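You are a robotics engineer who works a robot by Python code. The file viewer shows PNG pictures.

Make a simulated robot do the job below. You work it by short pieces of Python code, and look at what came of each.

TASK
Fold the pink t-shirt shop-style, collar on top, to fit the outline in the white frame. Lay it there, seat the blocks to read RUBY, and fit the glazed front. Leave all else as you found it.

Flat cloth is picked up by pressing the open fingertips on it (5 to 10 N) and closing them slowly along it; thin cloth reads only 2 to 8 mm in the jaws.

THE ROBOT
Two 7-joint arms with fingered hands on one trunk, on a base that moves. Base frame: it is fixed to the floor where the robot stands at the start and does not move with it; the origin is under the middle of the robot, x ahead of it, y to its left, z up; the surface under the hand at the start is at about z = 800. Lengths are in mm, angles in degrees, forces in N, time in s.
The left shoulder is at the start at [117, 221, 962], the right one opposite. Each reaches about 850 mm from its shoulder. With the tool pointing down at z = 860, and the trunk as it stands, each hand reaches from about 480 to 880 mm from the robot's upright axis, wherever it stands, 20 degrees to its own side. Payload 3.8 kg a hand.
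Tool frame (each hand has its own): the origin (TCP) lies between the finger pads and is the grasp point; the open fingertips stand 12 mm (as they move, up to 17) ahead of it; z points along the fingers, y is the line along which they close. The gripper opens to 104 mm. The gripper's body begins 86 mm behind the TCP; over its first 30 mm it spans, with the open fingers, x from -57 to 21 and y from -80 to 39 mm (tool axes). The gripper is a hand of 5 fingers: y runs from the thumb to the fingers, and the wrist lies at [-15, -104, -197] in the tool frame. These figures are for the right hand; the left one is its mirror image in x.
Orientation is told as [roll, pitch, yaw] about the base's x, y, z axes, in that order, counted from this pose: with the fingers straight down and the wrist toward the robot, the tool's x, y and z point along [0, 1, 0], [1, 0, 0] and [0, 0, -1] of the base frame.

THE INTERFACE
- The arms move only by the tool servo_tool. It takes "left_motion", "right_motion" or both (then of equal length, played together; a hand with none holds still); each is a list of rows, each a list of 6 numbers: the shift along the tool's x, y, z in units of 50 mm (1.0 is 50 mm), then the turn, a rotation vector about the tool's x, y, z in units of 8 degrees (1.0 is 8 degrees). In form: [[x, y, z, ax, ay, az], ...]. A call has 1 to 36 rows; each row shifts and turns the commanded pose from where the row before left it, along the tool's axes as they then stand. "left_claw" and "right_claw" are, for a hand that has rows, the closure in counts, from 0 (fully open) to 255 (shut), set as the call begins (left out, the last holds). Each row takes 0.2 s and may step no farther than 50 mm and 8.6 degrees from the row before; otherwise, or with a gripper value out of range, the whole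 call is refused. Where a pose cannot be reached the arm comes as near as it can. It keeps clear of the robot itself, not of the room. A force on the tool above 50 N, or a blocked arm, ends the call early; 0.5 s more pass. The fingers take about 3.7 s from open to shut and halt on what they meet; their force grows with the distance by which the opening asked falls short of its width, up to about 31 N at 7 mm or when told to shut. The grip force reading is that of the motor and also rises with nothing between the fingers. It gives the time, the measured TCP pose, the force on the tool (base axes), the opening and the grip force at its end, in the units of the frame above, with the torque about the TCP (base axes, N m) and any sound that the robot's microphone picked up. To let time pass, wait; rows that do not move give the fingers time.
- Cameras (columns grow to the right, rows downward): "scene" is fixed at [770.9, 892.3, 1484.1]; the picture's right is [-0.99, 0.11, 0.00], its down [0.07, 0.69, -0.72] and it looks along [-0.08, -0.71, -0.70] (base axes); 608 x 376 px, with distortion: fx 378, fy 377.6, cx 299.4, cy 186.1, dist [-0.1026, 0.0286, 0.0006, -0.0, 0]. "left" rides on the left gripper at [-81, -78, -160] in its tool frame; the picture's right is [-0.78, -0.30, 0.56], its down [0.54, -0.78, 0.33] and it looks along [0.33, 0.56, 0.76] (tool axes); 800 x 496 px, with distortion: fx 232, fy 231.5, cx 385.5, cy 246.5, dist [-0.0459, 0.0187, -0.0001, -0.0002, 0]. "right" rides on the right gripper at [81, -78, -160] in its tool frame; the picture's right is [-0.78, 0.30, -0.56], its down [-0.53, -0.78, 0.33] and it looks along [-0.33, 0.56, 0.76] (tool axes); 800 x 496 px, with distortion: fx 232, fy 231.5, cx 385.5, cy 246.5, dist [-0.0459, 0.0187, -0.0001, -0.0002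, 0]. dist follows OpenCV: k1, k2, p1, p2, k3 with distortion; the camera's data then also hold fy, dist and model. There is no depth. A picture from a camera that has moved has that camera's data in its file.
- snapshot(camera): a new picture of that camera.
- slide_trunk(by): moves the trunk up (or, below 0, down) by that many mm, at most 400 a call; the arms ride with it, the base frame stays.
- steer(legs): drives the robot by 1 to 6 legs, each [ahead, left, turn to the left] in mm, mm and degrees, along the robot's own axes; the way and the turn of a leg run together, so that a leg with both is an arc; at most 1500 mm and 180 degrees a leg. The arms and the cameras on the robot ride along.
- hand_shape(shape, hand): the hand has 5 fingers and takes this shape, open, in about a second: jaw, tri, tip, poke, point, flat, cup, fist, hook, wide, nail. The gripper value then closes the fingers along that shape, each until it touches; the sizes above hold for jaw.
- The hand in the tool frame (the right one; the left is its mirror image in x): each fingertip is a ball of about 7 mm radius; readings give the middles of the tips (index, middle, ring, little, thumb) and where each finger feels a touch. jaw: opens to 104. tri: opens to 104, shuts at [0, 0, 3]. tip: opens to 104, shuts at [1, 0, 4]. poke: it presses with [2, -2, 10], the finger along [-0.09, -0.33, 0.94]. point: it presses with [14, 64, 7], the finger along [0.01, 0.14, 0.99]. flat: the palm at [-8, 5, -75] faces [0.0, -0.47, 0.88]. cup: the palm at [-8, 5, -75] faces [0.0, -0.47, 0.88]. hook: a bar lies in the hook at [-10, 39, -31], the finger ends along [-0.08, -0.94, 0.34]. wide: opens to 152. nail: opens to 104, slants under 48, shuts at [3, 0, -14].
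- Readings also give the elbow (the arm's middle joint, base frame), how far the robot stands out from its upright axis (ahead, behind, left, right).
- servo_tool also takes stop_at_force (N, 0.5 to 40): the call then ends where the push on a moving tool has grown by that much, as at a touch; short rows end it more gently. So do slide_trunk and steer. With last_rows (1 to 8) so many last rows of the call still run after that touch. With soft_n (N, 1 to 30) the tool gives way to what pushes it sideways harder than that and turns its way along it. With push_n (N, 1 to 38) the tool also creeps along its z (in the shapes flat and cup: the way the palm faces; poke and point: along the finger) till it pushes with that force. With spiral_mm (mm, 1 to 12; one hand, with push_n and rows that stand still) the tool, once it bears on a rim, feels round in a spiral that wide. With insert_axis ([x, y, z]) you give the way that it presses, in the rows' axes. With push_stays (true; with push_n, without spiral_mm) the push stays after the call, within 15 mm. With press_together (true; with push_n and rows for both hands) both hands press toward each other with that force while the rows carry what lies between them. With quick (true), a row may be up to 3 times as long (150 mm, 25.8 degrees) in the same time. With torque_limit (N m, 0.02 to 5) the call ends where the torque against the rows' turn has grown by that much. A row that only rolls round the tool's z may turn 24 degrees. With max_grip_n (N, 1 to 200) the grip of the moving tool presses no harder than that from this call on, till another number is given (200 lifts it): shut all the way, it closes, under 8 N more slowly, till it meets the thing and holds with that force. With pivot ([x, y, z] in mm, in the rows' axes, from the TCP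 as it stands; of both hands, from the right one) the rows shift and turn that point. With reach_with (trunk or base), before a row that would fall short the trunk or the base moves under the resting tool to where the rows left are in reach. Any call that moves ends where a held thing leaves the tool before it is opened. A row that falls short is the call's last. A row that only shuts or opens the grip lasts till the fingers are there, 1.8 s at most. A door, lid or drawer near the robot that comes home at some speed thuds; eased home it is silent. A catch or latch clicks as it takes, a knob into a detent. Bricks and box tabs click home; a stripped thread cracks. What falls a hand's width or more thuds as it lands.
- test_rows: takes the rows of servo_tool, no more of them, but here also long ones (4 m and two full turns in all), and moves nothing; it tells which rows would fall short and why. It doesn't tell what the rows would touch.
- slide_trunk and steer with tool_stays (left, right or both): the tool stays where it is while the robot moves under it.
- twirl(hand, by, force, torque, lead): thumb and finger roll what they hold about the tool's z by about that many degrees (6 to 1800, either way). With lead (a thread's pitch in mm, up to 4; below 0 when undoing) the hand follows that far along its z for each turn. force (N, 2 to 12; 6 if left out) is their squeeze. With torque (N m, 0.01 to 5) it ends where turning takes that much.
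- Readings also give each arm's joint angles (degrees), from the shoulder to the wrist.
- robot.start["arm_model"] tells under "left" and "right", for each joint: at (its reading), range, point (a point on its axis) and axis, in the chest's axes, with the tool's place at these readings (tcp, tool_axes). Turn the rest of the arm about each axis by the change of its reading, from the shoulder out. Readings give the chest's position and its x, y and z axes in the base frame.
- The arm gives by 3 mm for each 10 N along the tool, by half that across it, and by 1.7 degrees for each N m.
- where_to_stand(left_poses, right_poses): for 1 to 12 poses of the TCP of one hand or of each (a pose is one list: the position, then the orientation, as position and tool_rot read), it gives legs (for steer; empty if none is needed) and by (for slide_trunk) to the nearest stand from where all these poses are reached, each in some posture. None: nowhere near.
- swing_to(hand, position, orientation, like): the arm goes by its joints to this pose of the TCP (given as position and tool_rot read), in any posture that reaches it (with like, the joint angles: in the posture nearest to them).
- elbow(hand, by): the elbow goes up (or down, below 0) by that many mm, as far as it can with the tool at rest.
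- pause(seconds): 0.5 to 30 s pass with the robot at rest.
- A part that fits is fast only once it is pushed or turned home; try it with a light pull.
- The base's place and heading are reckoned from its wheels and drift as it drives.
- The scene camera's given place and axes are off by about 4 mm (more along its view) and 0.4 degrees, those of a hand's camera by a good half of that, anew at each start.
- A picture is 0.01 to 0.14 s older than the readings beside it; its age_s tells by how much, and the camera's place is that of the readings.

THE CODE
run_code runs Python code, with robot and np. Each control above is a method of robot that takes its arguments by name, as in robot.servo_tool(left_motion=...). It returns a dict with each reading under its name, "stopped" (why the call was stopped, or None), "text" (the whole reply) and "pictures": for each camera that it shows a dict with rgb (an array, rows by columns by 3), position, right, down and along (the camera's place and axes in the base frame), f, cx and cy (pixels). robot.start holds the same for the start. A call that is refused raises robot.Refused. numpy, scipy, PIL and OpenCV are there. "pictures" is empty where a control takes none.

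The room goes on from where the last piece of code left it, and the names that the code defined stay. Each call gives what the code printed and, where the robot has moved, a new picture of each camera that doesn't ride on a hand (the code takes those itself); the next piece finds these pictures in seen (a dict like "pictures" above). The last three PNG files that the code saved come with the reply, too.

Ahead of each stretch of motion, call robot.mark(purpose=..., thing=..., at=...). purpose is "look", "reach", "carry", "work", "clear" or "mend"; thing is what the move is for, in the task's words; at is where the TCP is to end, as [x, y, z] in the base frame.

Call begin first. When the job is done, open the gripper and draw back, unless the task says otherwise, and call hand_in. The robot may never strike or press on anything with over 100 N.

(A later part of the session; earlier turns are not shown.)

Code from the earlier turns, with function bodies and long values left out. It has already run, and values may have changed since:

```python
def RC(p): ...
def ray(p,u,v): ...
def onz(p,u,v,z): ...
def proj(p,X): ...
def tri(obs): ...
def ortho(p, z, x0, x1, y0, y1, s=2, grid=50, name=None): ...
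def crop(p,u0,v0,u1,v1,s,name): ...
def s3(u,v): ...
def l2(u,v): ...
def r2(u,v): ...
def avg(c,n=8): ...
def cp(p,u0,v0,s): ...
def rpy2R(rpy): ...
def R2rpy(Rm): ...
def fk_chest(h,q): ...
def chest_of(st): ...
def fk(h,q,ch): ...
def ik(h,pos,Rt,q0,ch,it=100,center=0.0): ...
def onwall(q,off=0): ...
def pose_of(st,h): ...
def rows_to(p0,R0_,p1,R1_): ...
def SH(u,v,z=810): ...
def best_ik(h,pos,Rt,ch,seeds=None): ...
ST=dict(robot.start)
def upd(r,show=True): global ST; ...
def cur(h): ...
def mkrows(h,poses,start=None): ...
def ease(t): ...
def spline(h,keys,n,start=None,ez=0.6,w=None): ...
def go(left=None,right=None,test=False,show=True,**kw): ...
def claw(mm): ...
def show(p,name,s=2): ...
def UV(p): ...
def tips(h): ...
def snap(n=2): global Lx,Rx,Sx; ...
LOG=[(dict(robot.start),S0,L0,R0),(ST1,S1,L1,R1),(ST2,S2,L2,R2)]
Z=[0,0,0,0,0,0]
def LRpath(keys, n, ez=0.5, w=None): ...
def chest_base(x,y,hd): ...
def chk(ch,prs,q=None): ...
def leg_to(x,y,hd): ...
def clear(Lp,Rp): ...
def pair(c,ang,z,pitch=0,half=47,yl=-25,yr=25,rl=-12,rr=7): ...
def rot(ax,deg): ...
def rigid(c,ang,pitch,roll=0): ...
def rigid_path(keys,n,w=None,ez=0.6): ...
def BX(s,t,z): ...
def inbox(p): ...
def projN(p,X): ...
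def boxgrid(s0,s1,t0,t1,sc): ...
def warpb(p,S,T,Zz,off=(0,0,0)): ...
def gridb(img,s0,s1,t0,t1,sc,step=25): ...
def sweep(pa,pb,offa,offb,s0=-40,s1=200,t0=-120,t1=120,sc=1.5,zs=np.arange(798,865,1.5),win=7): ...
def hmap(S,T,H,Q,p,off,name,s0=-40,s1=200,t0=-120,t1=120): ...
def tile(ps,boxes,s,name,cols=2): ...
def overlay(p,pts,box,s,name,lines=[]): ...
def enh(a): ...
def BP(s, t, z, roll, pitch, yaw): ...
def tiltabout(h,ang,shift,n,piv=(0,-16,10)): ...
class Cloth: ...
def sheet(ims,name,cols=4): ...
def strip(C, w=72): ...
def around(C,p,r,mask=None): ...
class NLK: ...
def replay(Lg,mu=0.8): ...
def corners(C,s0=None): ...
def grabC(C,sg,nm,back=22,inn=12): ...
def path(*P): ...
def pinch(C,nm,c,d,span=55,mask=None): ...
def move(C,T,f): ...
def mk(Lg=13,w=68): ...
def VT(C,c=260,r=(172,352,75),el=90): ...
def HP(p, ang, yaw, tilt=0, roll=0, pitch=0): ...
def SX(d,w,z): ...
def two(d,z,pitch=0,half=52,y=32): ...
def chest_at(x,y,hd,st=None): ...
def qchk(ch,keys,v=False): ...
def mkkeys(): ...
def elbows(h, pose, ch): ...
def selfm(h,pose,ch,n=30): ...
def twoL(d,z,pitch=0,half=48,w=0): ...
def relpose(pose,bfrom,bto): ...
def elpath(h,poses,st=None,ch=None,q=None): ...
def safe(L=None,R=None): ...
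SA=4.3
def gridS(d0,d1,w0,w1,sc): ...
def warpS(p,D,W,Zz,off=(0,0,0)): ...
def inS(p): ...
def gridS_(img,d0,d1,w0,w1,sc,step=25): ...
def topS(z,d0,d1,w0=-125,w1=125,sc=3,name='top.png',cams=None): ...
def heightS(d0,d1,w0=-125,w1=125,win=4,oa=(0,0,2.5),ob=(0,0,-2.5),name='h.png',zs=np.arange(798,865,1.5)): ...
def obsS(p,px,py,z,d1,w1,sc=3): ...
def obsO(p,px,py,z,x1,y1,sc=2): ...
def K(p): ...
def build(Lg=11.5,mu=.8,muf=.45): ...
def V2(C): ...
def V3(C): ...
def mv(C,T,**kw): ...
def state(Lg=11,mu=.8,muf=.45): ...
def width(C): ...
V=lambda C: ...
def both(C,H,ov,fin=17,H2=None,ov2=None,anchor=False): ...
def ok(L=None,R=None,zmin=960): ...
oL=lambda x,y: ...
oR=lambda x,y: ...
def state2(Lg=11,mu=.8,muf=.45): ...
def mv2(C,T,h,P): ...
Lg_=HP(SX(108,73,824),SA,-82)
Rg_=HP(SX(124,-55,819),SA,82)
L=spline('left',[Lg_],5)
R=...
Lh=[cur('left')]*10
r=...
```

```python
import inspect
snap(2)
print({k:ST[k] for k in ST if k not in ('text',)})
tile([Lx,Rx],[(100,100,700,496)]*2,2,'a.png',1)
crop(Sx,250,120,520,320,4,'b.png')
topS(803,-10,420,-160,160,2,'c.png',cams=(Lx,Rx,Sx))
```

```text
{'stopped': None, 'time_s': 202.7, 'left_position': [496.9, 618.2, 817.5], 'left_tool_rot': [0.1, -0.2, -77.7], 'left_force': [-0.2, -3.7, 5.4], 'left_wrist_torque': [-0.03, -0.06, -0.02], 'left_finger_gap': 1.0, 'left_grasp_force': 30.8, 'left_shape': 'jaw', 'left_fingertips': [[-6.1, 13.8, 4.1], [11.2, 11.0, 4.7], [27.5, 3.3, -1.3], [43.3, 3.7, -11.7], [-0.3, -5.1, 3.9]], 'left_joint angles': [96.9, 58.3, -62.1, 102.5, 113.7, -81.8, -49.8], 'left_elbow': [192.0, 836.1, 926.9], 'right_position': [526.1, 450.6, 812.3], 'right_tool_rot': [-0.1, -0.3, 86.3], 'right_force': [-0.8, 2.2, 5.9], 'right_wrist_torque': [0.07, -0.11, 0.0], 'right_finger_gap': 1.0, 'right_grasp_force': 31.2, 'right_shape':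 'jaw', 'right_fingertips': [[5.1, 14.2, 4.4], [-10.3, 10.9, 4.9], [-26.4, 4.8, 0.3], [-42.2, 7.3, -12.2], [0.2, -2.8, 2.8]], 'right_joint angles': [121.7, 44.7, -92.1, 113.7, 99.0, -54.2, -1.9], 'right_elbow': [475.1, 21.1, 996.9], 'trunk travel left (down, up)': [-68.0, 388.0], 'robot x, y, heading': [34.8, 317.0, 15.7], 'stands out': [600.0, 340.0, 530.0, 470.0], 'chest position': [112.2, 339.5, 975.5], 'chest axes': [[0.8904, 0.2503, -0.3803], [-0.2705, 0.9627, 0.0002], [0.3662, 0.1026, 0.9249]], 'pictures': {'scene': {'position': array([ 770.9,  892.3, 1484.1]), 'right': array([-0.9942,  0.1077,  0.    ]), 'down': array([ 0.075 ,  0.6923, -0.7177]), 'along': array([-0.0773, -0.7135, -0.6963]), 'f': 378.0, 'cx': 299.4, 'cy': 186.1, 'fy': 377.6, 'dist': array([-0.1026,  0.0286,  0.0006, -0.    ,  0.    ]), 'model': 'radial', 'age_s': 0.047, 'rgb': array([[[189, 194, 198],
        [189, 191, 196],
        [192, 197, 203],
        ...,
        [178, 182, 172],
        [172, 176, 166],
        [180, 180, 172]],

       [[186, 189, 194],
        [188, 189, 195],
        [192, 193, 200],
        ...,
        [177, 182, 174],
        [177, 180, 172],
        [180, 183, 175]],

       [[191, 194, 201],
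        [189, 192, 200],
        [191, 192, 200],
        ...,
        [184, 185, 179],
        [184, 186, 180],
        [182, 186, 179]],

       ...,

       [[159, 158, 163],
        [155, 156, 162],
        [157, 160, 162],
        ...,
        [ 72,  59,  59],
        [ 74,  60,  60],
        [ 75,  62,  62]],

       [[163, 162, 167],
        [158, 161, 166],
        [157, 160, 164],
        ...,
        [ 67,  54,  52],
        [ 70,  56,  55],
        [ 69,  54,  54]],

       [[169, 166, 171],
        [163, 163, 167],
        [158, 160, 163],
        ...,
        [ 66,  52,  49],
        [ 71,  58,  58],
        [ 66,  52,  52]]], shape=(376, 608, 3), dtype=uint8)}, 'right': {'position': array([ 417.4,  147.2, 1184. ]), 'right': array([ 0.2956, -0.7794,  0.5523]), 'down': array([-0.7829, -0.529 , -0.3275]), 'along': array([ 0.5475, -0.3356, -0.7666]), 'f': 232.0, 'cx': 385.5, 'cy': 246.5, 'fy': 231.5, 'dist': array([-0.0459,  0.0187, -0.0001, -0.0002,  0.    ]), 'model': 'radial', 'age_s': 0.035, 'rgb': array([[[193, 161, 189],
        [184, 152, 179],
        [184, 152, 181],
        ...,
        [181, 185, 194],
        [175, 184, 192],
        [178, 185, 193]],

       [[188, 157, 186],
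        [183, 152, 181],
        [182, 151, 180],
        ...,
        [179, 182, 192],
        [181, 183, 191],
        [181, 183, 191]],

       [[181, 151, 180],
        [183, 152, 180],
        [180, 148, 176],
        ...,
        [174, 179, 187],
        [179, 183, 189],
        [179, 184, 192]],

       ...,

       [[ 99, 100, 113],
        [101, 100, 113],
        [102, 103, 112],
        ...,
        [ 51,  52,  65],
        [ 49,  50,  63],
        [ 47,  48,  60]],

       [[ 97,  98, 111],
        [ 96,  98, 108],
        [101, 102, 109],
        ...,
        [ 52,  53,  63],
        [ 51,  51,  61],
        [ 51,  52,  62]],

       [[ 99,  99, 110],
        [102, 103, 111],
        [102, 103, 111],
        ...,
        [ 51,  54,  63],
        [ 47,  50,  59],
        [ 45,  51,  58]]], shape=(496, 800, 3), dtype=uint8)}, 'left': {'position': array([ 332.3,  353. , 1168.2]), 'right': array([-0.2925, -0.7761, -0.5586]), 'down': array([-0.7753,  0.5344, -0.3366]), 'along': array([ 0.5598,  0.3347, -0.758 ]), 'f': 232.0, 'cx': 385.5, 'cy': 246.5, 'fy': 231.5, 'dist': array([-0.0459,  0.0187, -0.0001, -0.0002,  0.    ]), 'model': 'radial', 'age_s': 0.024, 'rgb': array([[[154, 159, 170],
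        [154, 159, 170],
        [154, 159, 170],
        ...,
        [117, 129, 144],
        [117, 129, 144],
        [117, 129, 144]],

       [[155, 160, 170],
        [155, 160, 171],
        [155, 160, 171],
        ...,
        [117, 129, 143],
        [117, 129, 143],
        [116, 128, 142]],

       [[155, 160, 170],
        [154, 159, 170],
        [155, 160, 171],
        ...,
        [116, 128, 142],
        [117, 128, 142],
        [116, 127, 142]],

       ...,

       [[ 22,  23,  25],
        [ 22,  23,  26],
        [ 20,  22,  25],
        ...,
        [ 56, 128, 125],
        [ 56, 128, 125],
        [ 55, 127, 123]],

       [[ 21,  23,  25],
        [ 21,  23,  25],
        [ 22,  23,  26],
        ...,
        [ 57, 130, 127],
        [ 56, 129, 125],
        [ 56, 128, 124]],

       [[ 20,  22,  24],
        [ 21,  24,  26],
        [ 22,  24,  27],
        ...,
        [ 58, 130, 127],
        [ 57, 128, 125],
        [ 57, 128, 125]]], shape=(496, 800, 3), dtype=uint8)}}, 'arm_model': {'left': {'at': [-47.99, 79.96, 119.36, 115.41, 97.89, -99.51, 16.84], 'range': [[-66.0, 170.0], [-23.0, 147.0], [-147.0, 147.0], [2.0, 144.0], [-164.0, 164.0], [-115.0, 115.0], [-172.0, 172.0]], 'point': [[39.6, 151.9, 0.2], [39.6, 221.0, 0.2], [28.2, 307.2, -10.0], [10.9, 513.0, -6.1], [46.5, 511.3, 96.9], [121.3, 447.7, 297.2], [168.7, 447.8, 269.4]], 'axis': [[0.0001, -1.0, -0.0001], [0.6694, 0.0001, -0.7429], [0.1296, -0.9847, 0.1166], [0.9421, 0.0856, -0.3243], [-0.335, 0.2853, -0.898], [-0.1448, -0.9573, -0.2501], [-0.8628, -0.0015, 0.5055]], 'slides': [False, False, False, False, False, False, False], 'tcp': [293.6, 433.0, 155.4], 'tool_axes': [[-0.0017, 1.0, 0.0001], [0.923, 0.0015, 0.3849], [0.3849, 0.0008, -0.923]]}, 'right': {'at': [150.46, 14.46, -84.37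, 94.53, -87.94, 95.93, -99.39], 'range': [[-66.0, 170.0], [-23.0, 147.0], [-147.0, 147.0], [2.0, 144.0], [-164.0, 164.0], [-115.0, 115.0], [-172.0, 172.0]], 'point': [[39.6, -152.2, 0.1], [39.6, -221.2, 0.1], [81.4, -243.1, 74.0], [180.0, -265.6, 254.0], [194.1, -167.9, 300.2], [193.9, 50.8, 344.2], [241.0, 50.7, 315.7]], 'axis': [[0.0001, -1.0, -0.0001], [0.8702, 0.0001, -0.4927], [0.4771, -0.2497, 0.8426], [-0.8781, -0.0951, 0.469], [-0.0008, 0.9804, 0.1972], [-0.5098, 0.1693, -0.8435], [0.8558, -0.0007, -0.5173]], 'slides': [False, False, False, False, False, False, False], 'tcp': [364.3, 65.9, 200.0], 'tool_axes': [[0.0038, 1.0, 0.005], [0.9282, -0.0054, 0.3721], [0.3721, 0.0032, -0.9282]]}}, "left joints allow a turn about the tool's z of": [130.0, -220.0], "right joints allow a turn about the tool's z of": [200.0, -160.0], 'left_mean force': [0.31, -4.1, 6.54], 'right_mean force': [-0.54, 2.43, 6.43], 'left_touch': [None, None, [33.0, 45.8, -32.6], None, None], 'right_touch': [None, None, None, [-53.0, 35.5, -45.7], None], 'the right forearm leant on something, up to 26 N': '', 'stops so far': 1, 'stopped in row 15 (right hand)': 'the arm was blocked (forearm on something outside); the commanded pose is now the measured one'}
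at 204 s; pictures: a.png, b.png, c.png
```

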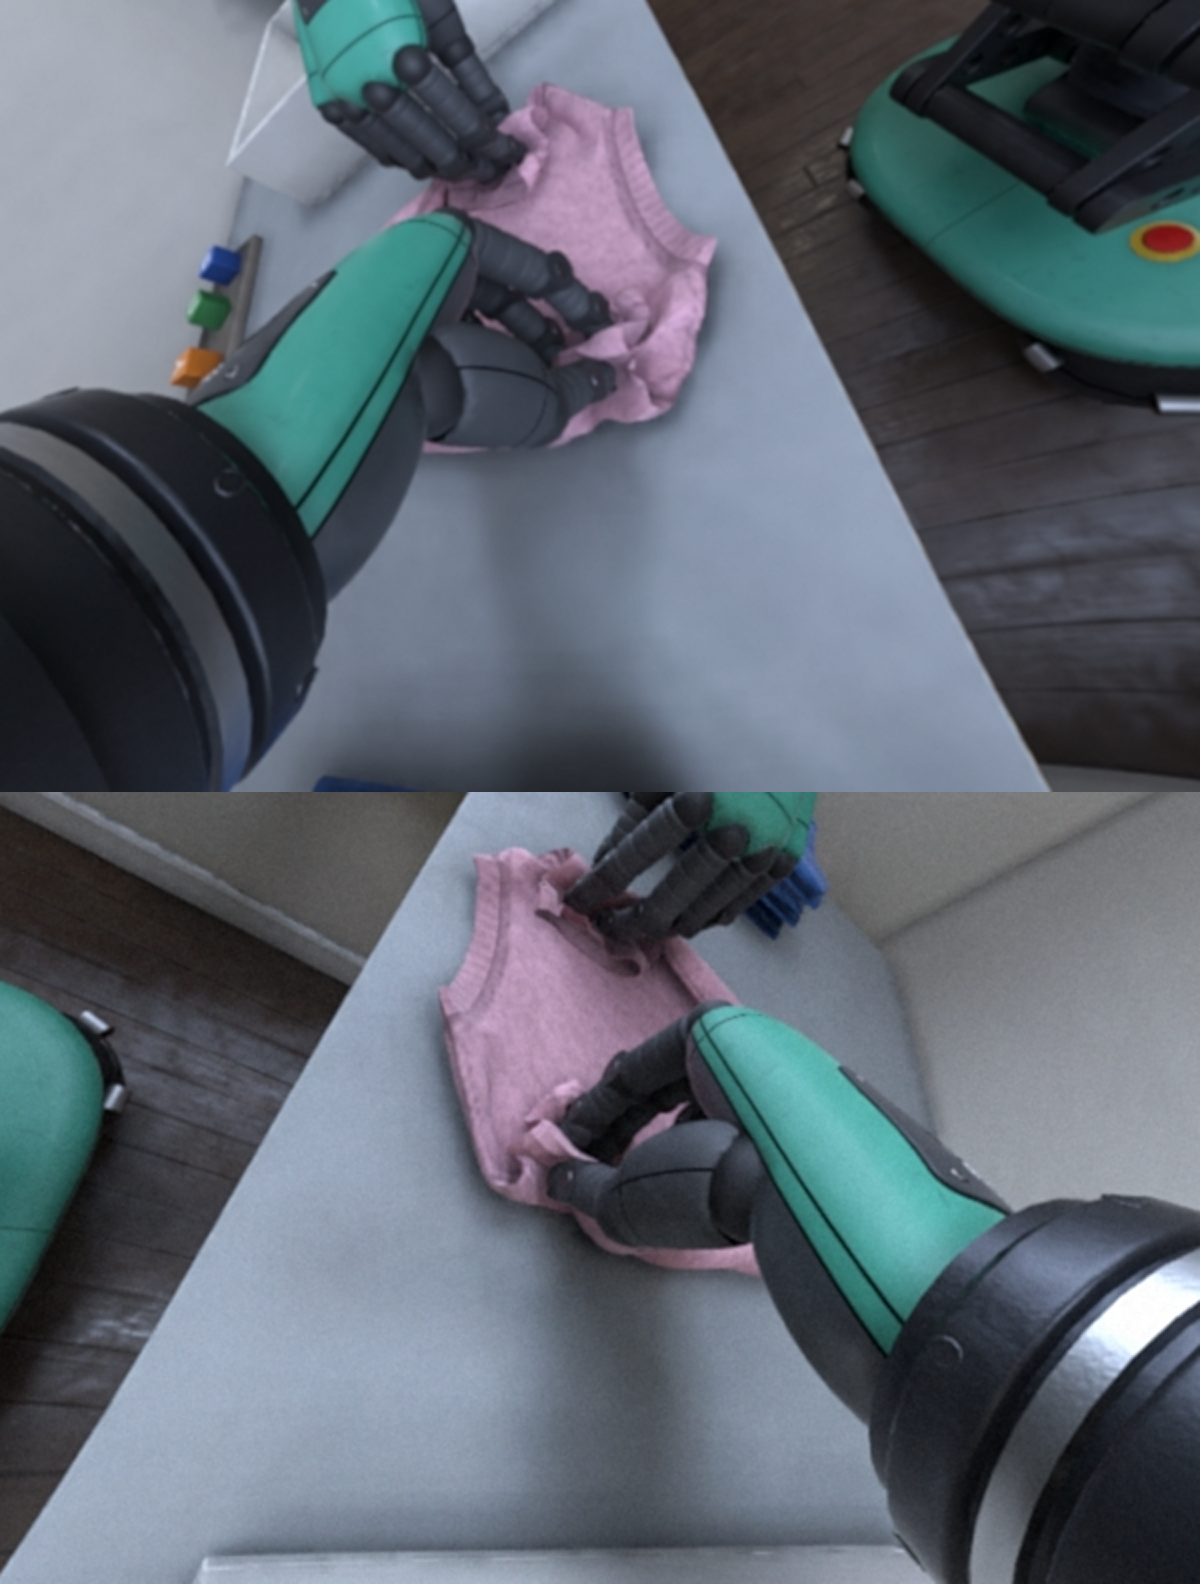

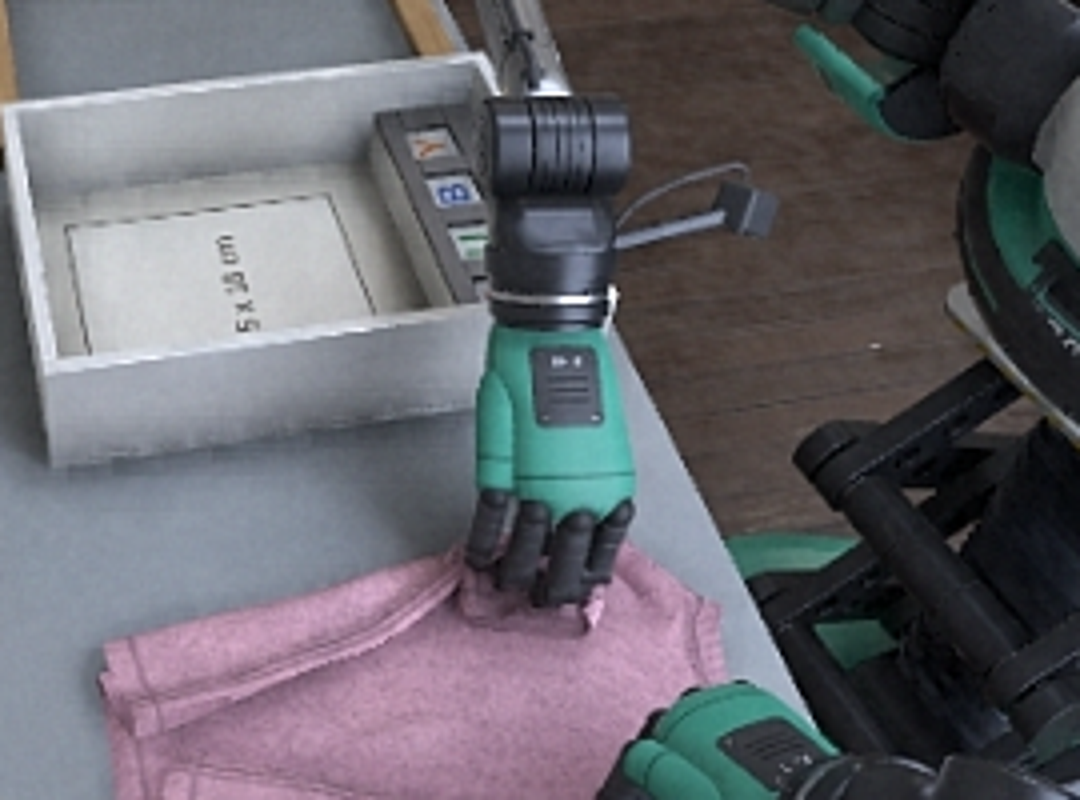

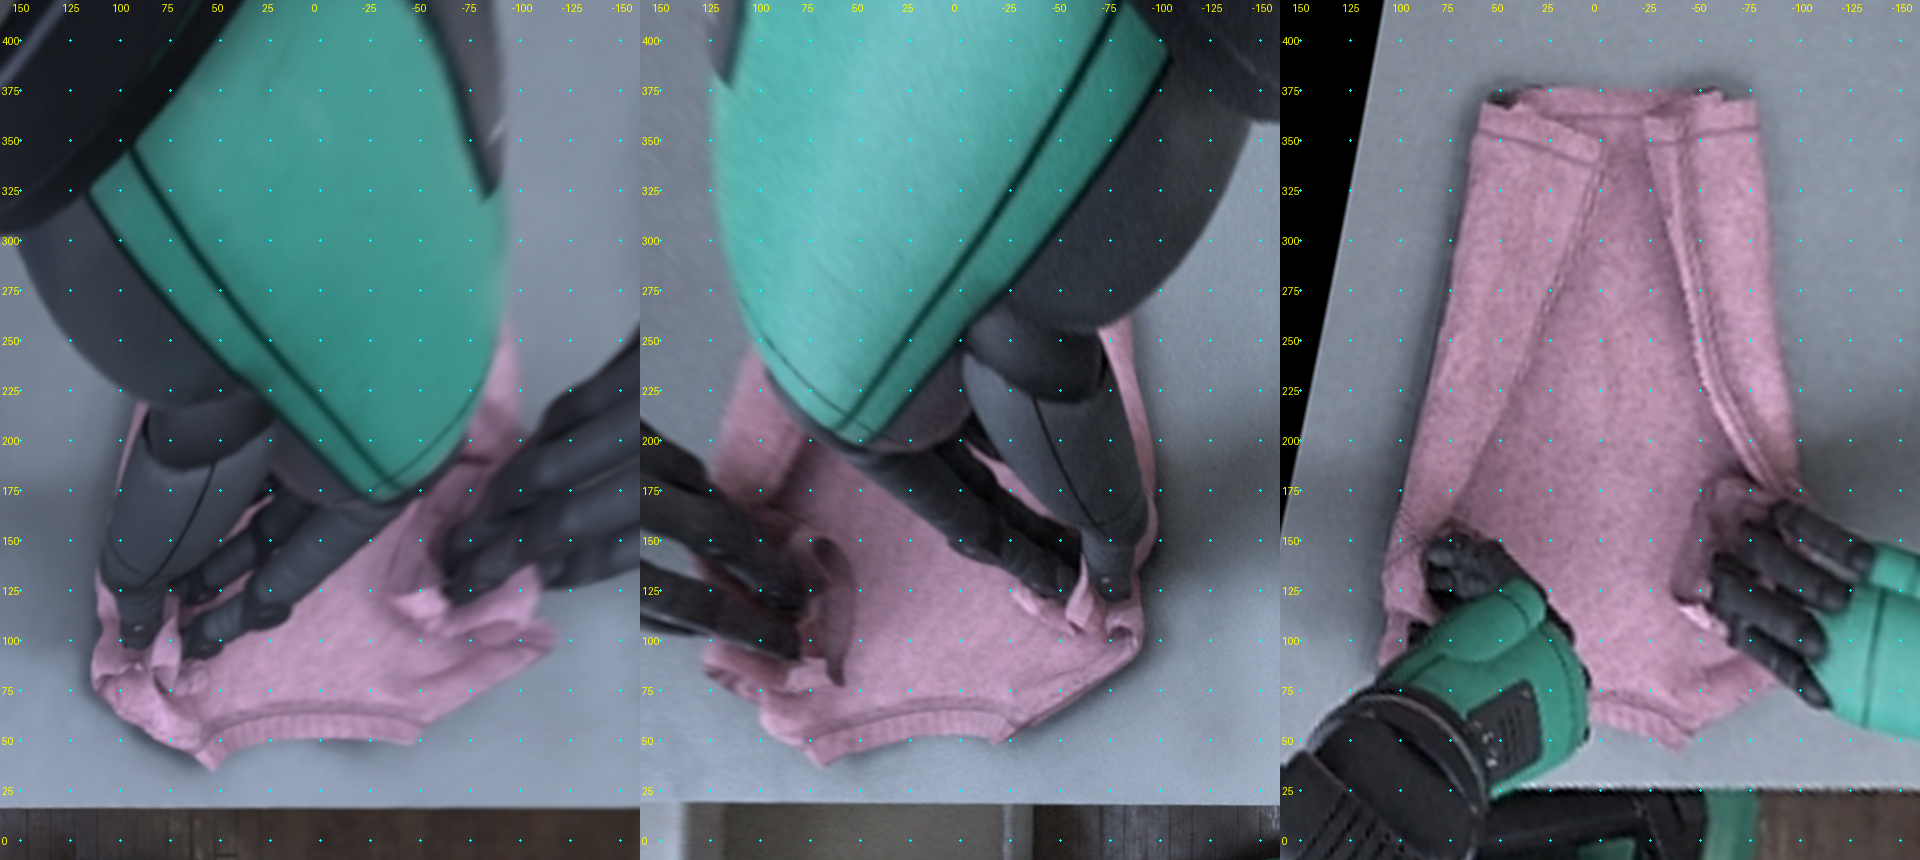

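```python
Lh=cur('left')
for rl,we in ((20,9),(22,7),(25,7),(22,4)):
    keys=[HP(SX(122,-70,838),SA,82,0,3),HP(SX(128,-38,860),SA,82,0,rl*0.5),HP(SX(132,-4,850),SA,82,0,rl*0.87),HP(SX(132,we,829),SA,82,0,rl)]
    Rp=spline('right',keys,12); Lp=[Lh]*12
    print(rl,we,clear(Lp,Rp)); ok(None,Rp)
```

```text
20 9 [99, 98, 97, 94, 88, 82, 74, 66, 60, 52, 45, 40]
right err 0.0 lowest elbow [486.  46. 975.] max y 46.0 end [486.  46. 975.] q end [116.  39. -91. 109.  98. -34.  -3.] max q4 114.0
22 7 [99, 98, 96, 93, 89, 83, 76, 68, 62, 55, 47, 42]
right err 0.0 lowest elbow [484.  39. 970.] max y 39.0 end [484.  39. 970.] q end [115.  41. -91. 110.  99. -32.  -4.] max q4 114.0
25 7 [98, 97, 96, 93, 89, 84, 78, 71, 64, 58, 50, 44]
right err 0.0 lowest elbow [482.  33. 963.] max y 33.0 end [482.  33. 963.] q end [113.  42. -90. 111.  99. -28.  -6.] max q4 113.0
22 4 [99, 98, 96, 94, 89, 83, 76, 68, 62, 56, 49, 44]
right err 0.0 lowest elbow [483.  37. 970.] max y 37.0 end [483.  37. 970.] q end [115.  41. -91. 110.  99. -32.  -5.] max q4 114.0
at 204 s; pictures: none, as the robot has not moved
```

```python
rl,we=22,7
keys=[HP(SX(122,-70,838),SA,82,0,3),HP(SX(128,-38,858),SA,82,0,rl*0.5),HP(SX(132,-4,848),SA,82,0,rl*0.87),HP(SX(132,we,829),SA,82,0,rl)]
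Rp=spline('right',keys,12)
robot.mark(purpose='mend',thing='pink t-shirt (fold the right sleeve over the back)',at=list(map(float,keys[-1][0])))
r=go(None,Rp)
snap(2)
tile([Lx,Rx],[(150,100,650,400)]*2,2,'a.png',1)
topS(803,-10,420,-160,160,2,'c.png',cams=(Lx,Rx,Sx))
```

```text
t 207.5 stopped: None
  left [497.0, 619.2, 817.5] [0.0, -0.2, -77.6] F [-1.3, -0.8, 6.5] gap 0.0 gf 30.6 el [192.0, 836.1, 926.9] q [96.9, 58.3, -62.2, 102.3, 113.7, -81.9, -49.9]
  right [532.1, 532.6, 825.4] [3.2, -21.3, 85.4] F [-1.5, 0.0, 2.8] gap 1.3 gf 31.0 el [484.8, 39.0, 961.0] q [112.2, 41.0, -88.3, 109.9, 96.4, -33.3, -3.4]
 extra {"right joints allow a turn about the tool's z of": [0.0, -170.0], 'stops so far': 1}
at 208 s; pictures: scene, a.png, c.png
```

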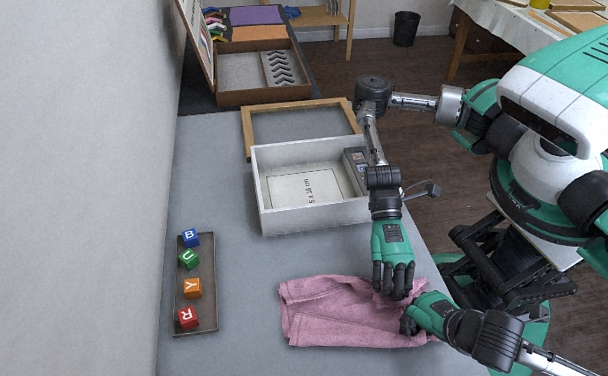

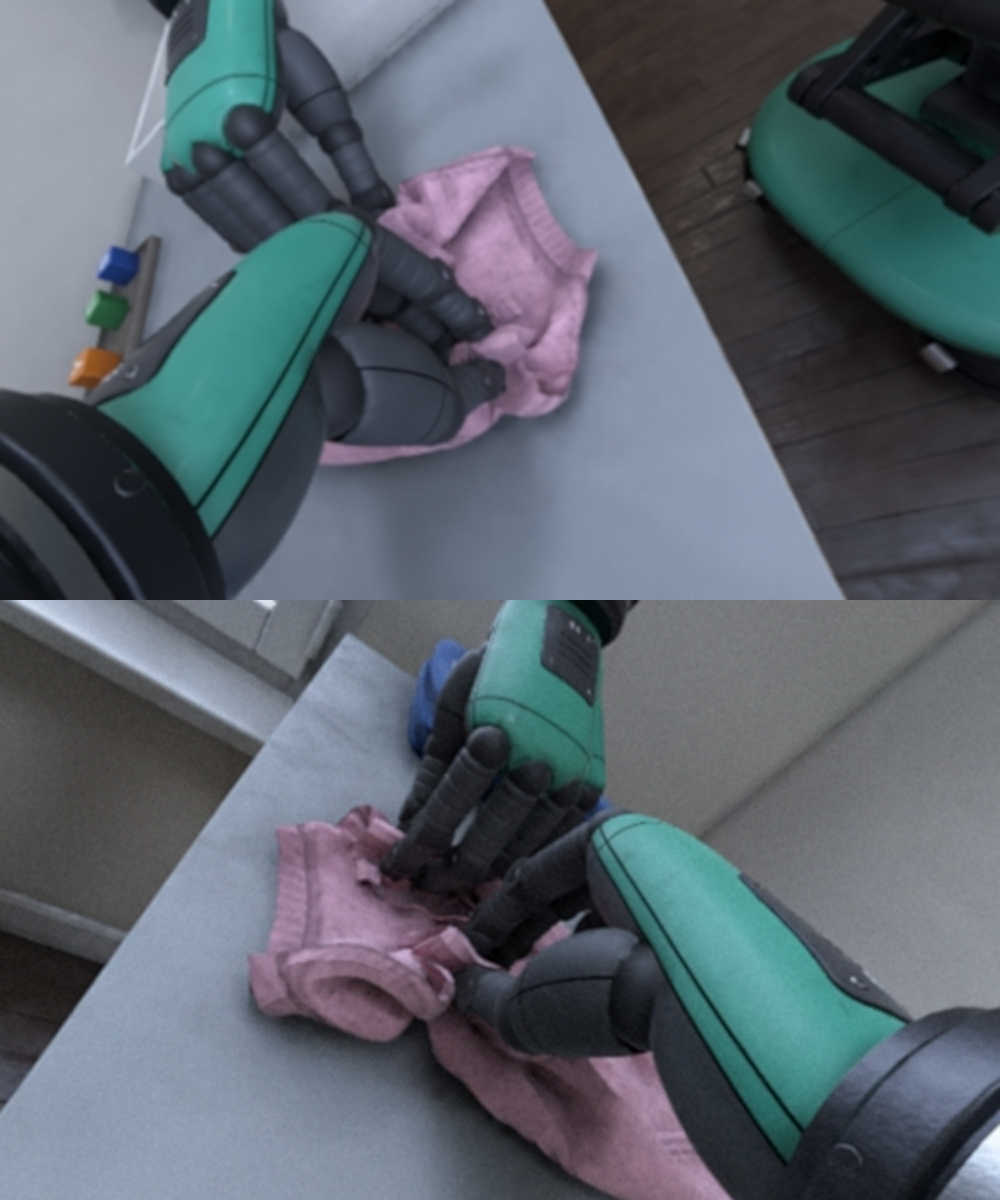

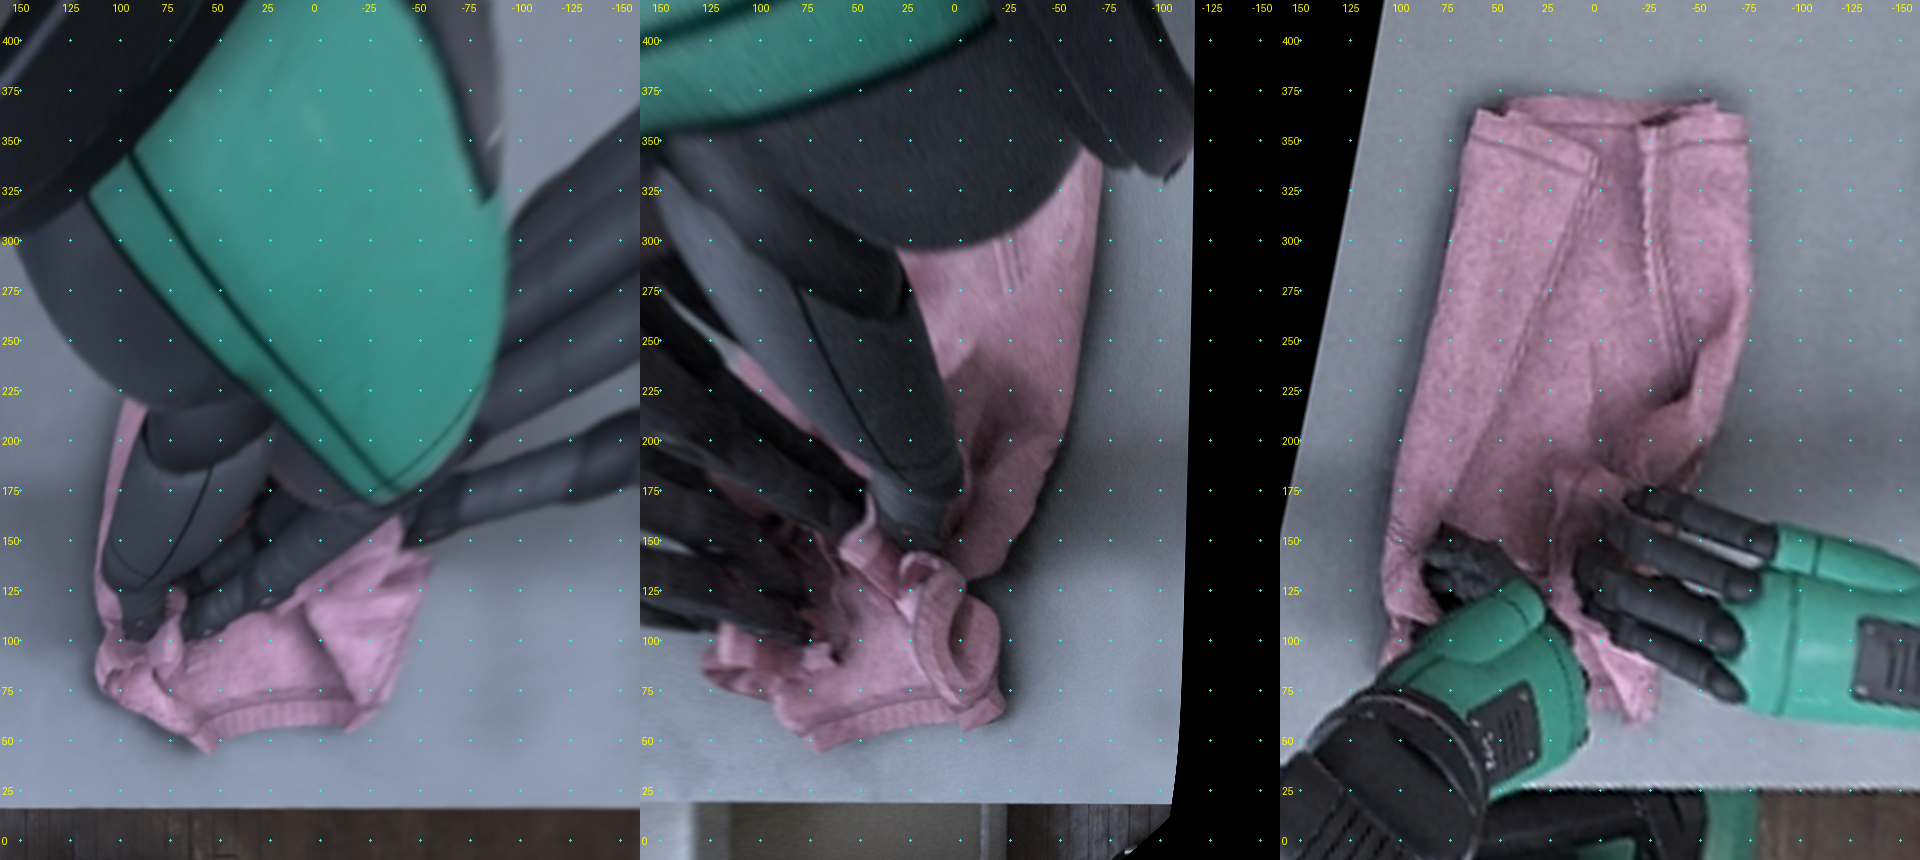

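```python
crop(Rx,250,180,490,400,6,'a.png')
crop(Sx,265,255,465,365,7,'b.png')
crop(Lx,300,150,480,350,6,'c.png')
```

```text
at 208 s; pictures: a.png, b.png, c.png
```

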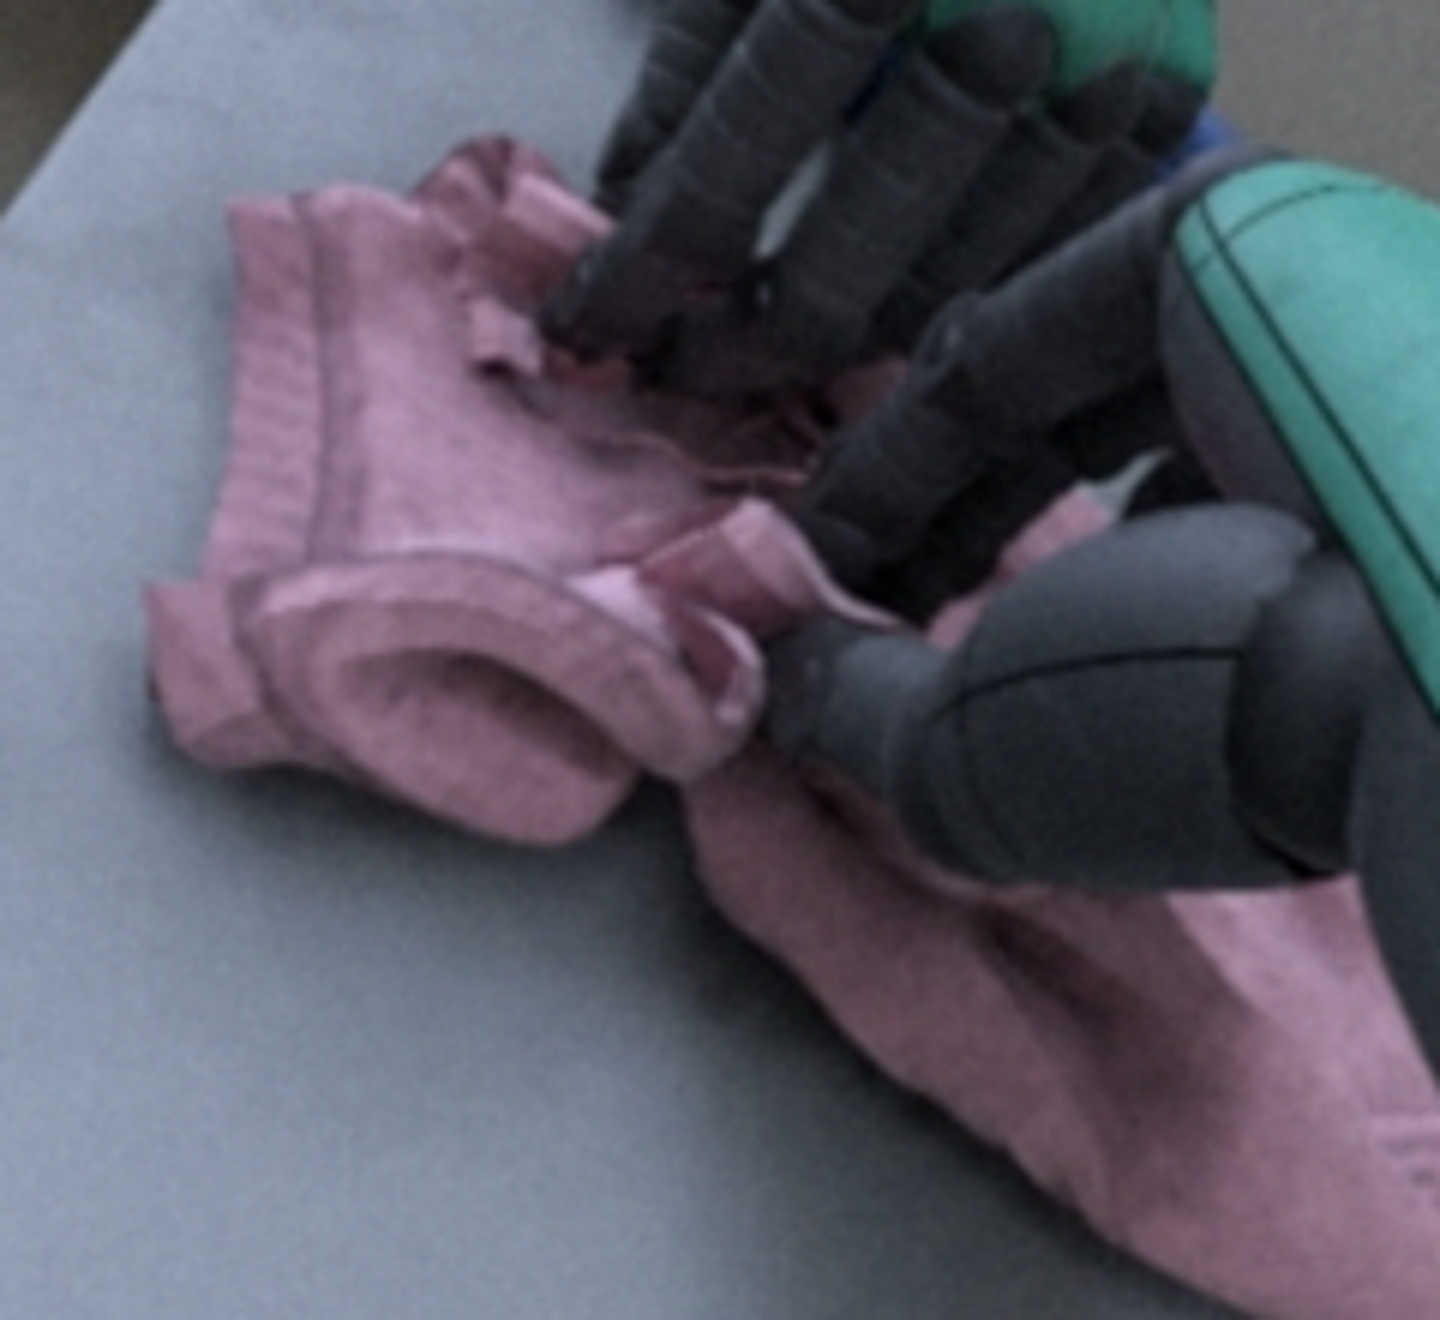

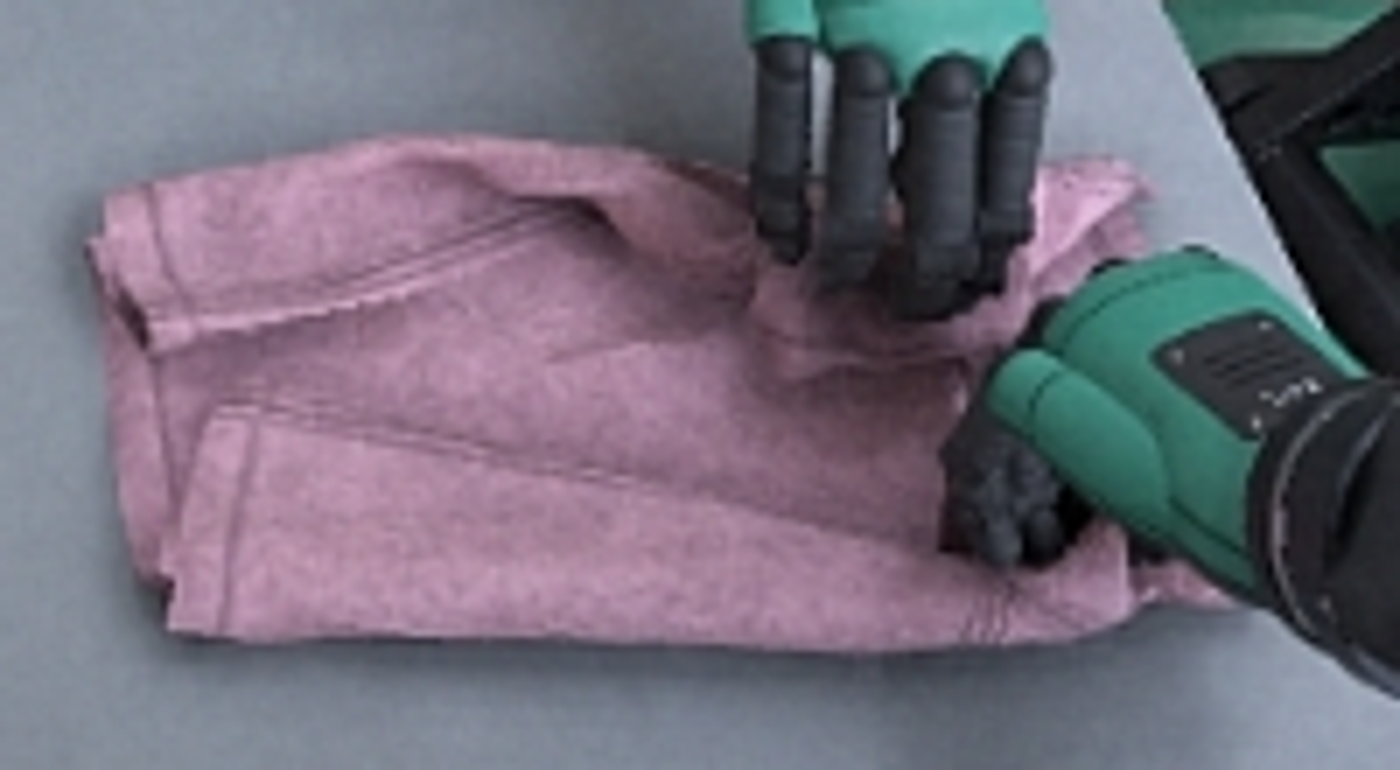

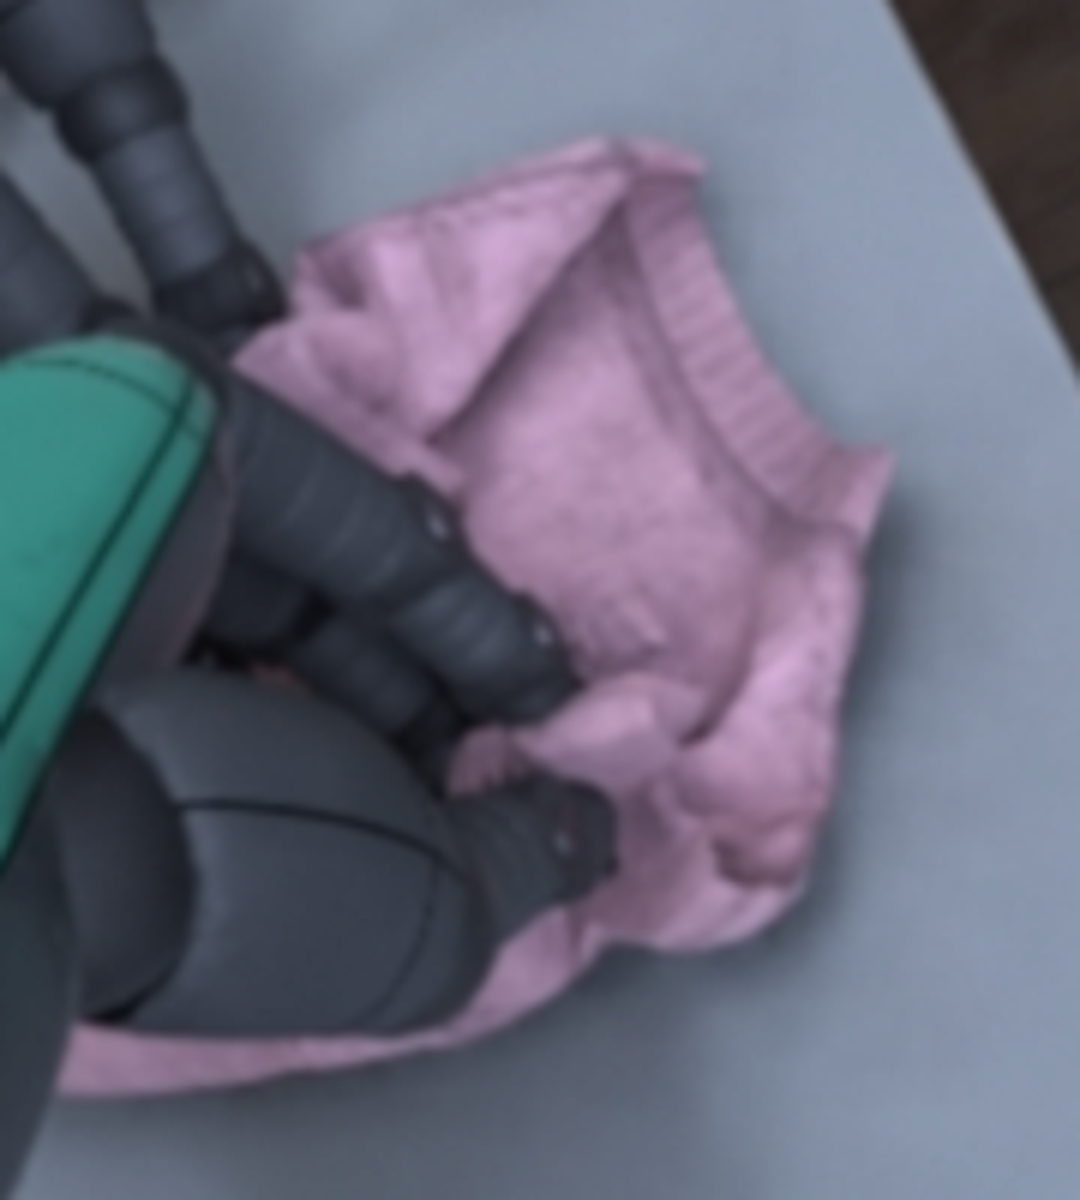

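```python
print(len(LOG))
for i,(st,*_) in enumerate(LOG):
    print(i,st.get('time_s'),st['left_position'],st['right_position'],st['left_finger_gap'],st['right_finger_gap'],st['robot x, y, heading'])
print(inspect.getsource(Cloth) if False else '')
S0=robot.start['pictures']['scene']
ortho(S0,802,400,950,300,900,2,50,'a.png')
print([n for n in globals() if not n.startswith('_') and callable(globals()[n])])
```

```text
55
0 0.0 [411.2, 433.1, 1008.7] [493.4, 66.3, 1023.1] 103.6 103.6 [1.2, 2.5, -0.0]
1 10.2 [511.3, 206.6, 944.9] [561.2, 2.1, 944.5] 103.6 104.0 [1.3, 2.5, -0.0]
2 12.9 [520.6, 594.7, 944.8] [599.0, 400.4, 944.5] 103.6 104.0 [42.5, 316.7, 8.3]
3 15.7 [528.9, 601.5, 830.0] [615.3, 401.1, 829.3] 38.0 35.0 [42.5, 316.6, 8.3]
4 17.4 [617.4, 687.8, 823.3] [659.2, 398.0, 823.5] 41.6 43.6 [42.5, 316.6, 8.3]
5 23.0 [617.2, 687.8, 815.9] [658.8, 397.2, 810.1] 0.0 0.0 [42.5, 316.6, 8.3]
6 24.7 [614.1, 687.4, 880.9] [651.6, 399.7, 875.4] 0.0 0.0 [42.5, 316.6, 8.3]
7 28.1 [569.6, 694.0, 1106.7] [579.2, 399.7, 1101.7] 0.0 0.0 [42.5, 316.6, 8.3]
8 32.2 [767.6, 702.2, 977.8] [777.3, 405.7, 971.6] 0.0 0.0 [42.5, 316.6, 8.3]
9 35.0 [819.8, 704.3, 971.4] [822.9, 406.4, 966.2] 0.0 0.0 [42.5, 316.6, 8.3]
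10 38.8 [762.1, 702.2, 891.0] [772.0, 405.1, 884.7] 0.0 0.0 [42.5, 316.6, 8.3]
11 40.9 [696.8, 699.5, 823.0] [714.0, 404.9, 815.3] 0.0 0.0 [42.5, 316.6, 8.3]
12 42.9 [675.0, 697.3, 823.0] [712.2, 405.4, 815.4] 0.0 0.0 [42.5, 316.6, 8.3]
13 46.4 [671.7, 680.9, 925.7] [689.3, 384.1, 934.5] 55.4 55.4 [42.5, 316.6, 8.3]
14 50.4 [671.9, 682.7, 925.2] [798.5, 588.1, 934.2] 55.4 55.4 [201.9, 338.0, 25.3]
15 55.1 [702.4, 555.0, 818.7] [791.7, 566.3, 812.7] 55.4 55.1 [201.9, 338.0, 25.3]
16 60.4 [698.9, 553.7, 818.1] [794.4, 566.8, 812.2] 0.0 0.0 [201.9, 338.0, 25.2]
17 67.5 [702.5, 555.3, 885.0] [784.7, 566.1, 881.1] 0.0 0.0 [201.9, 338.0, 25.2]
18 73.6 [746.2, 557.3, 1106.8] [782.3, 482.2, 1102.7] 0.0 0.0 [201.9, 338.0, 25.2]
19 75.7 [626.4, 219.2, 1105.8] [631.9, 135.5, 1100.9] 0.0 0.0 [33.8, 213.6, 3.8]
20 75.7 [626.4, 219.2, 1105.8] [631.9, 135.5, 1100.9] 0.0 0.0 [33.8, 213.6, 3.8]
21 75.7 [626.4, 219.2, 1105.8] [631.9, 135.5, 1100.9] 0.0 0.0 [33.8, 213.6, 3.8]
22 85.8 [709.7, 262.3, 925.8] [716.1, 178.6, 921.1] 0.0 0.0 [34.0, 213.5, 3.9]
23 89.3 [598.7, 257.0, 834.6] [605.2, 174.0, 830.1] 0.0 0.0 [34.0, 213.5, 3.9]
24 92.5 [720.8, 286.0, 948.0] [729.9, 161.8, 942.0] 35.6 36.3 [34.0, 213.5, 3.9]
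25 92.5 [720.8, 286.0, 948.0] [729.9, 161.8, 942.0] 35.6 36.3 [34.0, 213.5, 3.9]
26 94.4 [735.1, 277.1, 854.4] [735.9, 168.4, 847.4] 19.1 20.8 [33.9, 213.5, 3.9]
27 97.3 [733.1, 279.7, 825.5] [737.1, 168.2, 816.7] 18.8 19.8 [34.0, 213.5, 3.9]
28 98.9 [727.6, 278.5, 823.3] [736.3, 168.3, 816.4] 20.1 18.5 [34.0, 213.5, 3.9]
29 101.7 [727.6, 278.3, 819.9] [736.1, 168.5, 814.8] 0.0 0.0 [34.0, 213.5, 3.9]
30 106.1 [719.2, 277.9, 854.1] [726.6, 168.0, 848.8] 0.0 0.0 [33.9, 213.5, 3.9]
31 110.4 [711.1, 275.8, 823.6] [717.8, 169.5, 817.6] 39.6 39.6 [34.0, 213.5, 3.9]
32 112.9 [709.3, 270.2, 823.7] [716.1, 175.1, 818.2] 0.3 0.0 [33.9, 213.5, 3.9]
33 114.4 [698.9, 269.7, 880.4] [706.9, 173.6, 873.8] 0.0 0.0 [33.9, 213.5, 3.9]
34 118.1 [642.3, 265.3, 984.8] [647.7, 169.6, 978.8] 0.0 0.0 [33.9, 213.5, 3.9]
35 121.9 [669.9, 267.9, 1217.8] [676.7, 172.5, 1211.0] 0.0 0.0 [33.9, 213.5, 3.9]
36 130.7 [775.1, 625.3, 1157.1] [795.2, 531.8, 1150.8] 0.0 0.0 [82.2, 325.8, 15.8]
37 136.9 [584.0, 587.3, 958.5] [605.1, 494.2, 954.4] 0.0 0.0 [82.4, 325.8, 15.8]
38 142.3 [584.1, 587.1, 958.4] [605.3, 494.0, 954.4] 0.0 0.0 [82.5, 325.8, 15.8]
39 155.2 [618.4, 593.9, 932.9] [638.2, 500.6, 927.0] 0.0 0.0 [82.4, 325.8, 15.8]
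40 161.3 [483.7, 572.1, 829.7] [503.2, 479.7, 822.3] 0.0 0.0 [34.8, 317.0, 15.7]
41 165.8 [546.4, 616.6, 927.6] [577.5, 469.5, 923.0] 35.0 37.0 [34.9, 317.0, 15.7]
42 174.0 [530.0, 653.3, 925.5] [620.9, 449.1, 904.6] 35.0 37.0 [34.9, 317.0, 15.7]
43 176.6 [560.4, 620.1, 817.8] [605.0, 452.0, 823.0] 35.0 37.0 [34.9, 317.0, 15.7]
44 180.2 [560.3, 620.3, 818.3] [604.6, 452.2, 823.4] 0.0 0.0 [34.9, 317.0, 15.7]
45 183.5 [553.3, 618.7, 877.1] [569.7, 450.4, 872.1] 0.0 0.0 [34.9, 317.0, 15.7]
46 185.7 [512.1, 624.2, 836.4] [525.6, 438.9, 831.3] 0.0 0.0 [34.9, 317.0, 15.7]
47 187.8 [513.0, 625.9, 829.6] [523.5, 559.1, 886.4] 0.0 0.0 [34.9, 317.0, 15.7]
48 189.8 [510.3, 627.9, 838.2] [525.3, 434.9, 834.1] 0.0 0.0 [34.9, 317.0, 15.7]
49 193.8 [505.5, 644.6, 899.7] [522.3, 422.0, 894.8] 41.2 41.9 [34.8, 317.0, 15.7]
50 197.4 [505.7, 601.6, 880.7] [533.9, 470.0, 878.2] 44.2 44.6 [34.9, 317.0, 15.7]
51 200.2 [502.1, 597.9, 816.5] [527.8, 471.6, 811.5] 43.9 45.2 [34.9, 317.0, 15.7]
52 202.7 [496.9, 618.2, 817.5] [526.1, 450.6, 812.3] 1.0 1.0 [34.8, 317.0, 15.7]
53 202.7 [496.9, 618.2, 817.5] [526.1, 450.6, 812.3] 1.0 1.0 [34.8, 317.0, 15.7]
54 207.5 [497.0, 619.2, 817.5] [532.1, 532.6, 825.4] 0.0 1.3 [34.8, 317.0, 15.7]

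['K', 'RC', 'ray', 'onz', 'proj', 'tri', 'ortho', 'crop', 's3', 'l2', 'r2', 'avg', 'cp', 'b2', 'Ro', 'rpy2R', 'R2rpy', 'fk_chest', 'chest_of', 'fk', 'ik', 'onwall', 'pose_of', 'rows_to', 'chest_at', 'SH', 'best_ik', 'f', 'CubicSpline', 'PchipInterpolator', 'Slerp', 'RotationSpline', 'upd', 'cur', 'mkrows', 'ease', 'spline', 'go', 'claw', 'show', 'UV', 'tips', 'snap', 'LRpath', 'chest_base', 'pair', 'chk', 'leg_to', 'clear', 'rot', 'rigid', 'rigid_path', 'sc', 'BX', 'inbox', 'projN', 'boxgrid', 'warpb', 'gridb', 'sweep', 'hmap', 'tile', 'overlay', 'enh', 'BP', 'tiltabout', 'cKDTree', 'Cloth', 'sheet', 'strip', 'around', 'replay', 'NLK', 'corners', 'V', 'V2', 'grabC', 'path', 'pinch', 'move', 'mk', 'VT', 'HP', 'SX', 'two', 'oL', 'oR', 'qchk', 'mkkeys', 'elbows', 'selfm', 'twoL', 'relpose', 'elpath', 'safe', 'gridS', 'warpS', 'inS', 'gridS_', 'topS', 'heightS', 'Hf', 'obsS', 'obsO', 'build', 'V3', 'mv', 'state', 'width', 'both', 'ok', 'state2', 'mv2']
at 208 s; pictures: a.png
```

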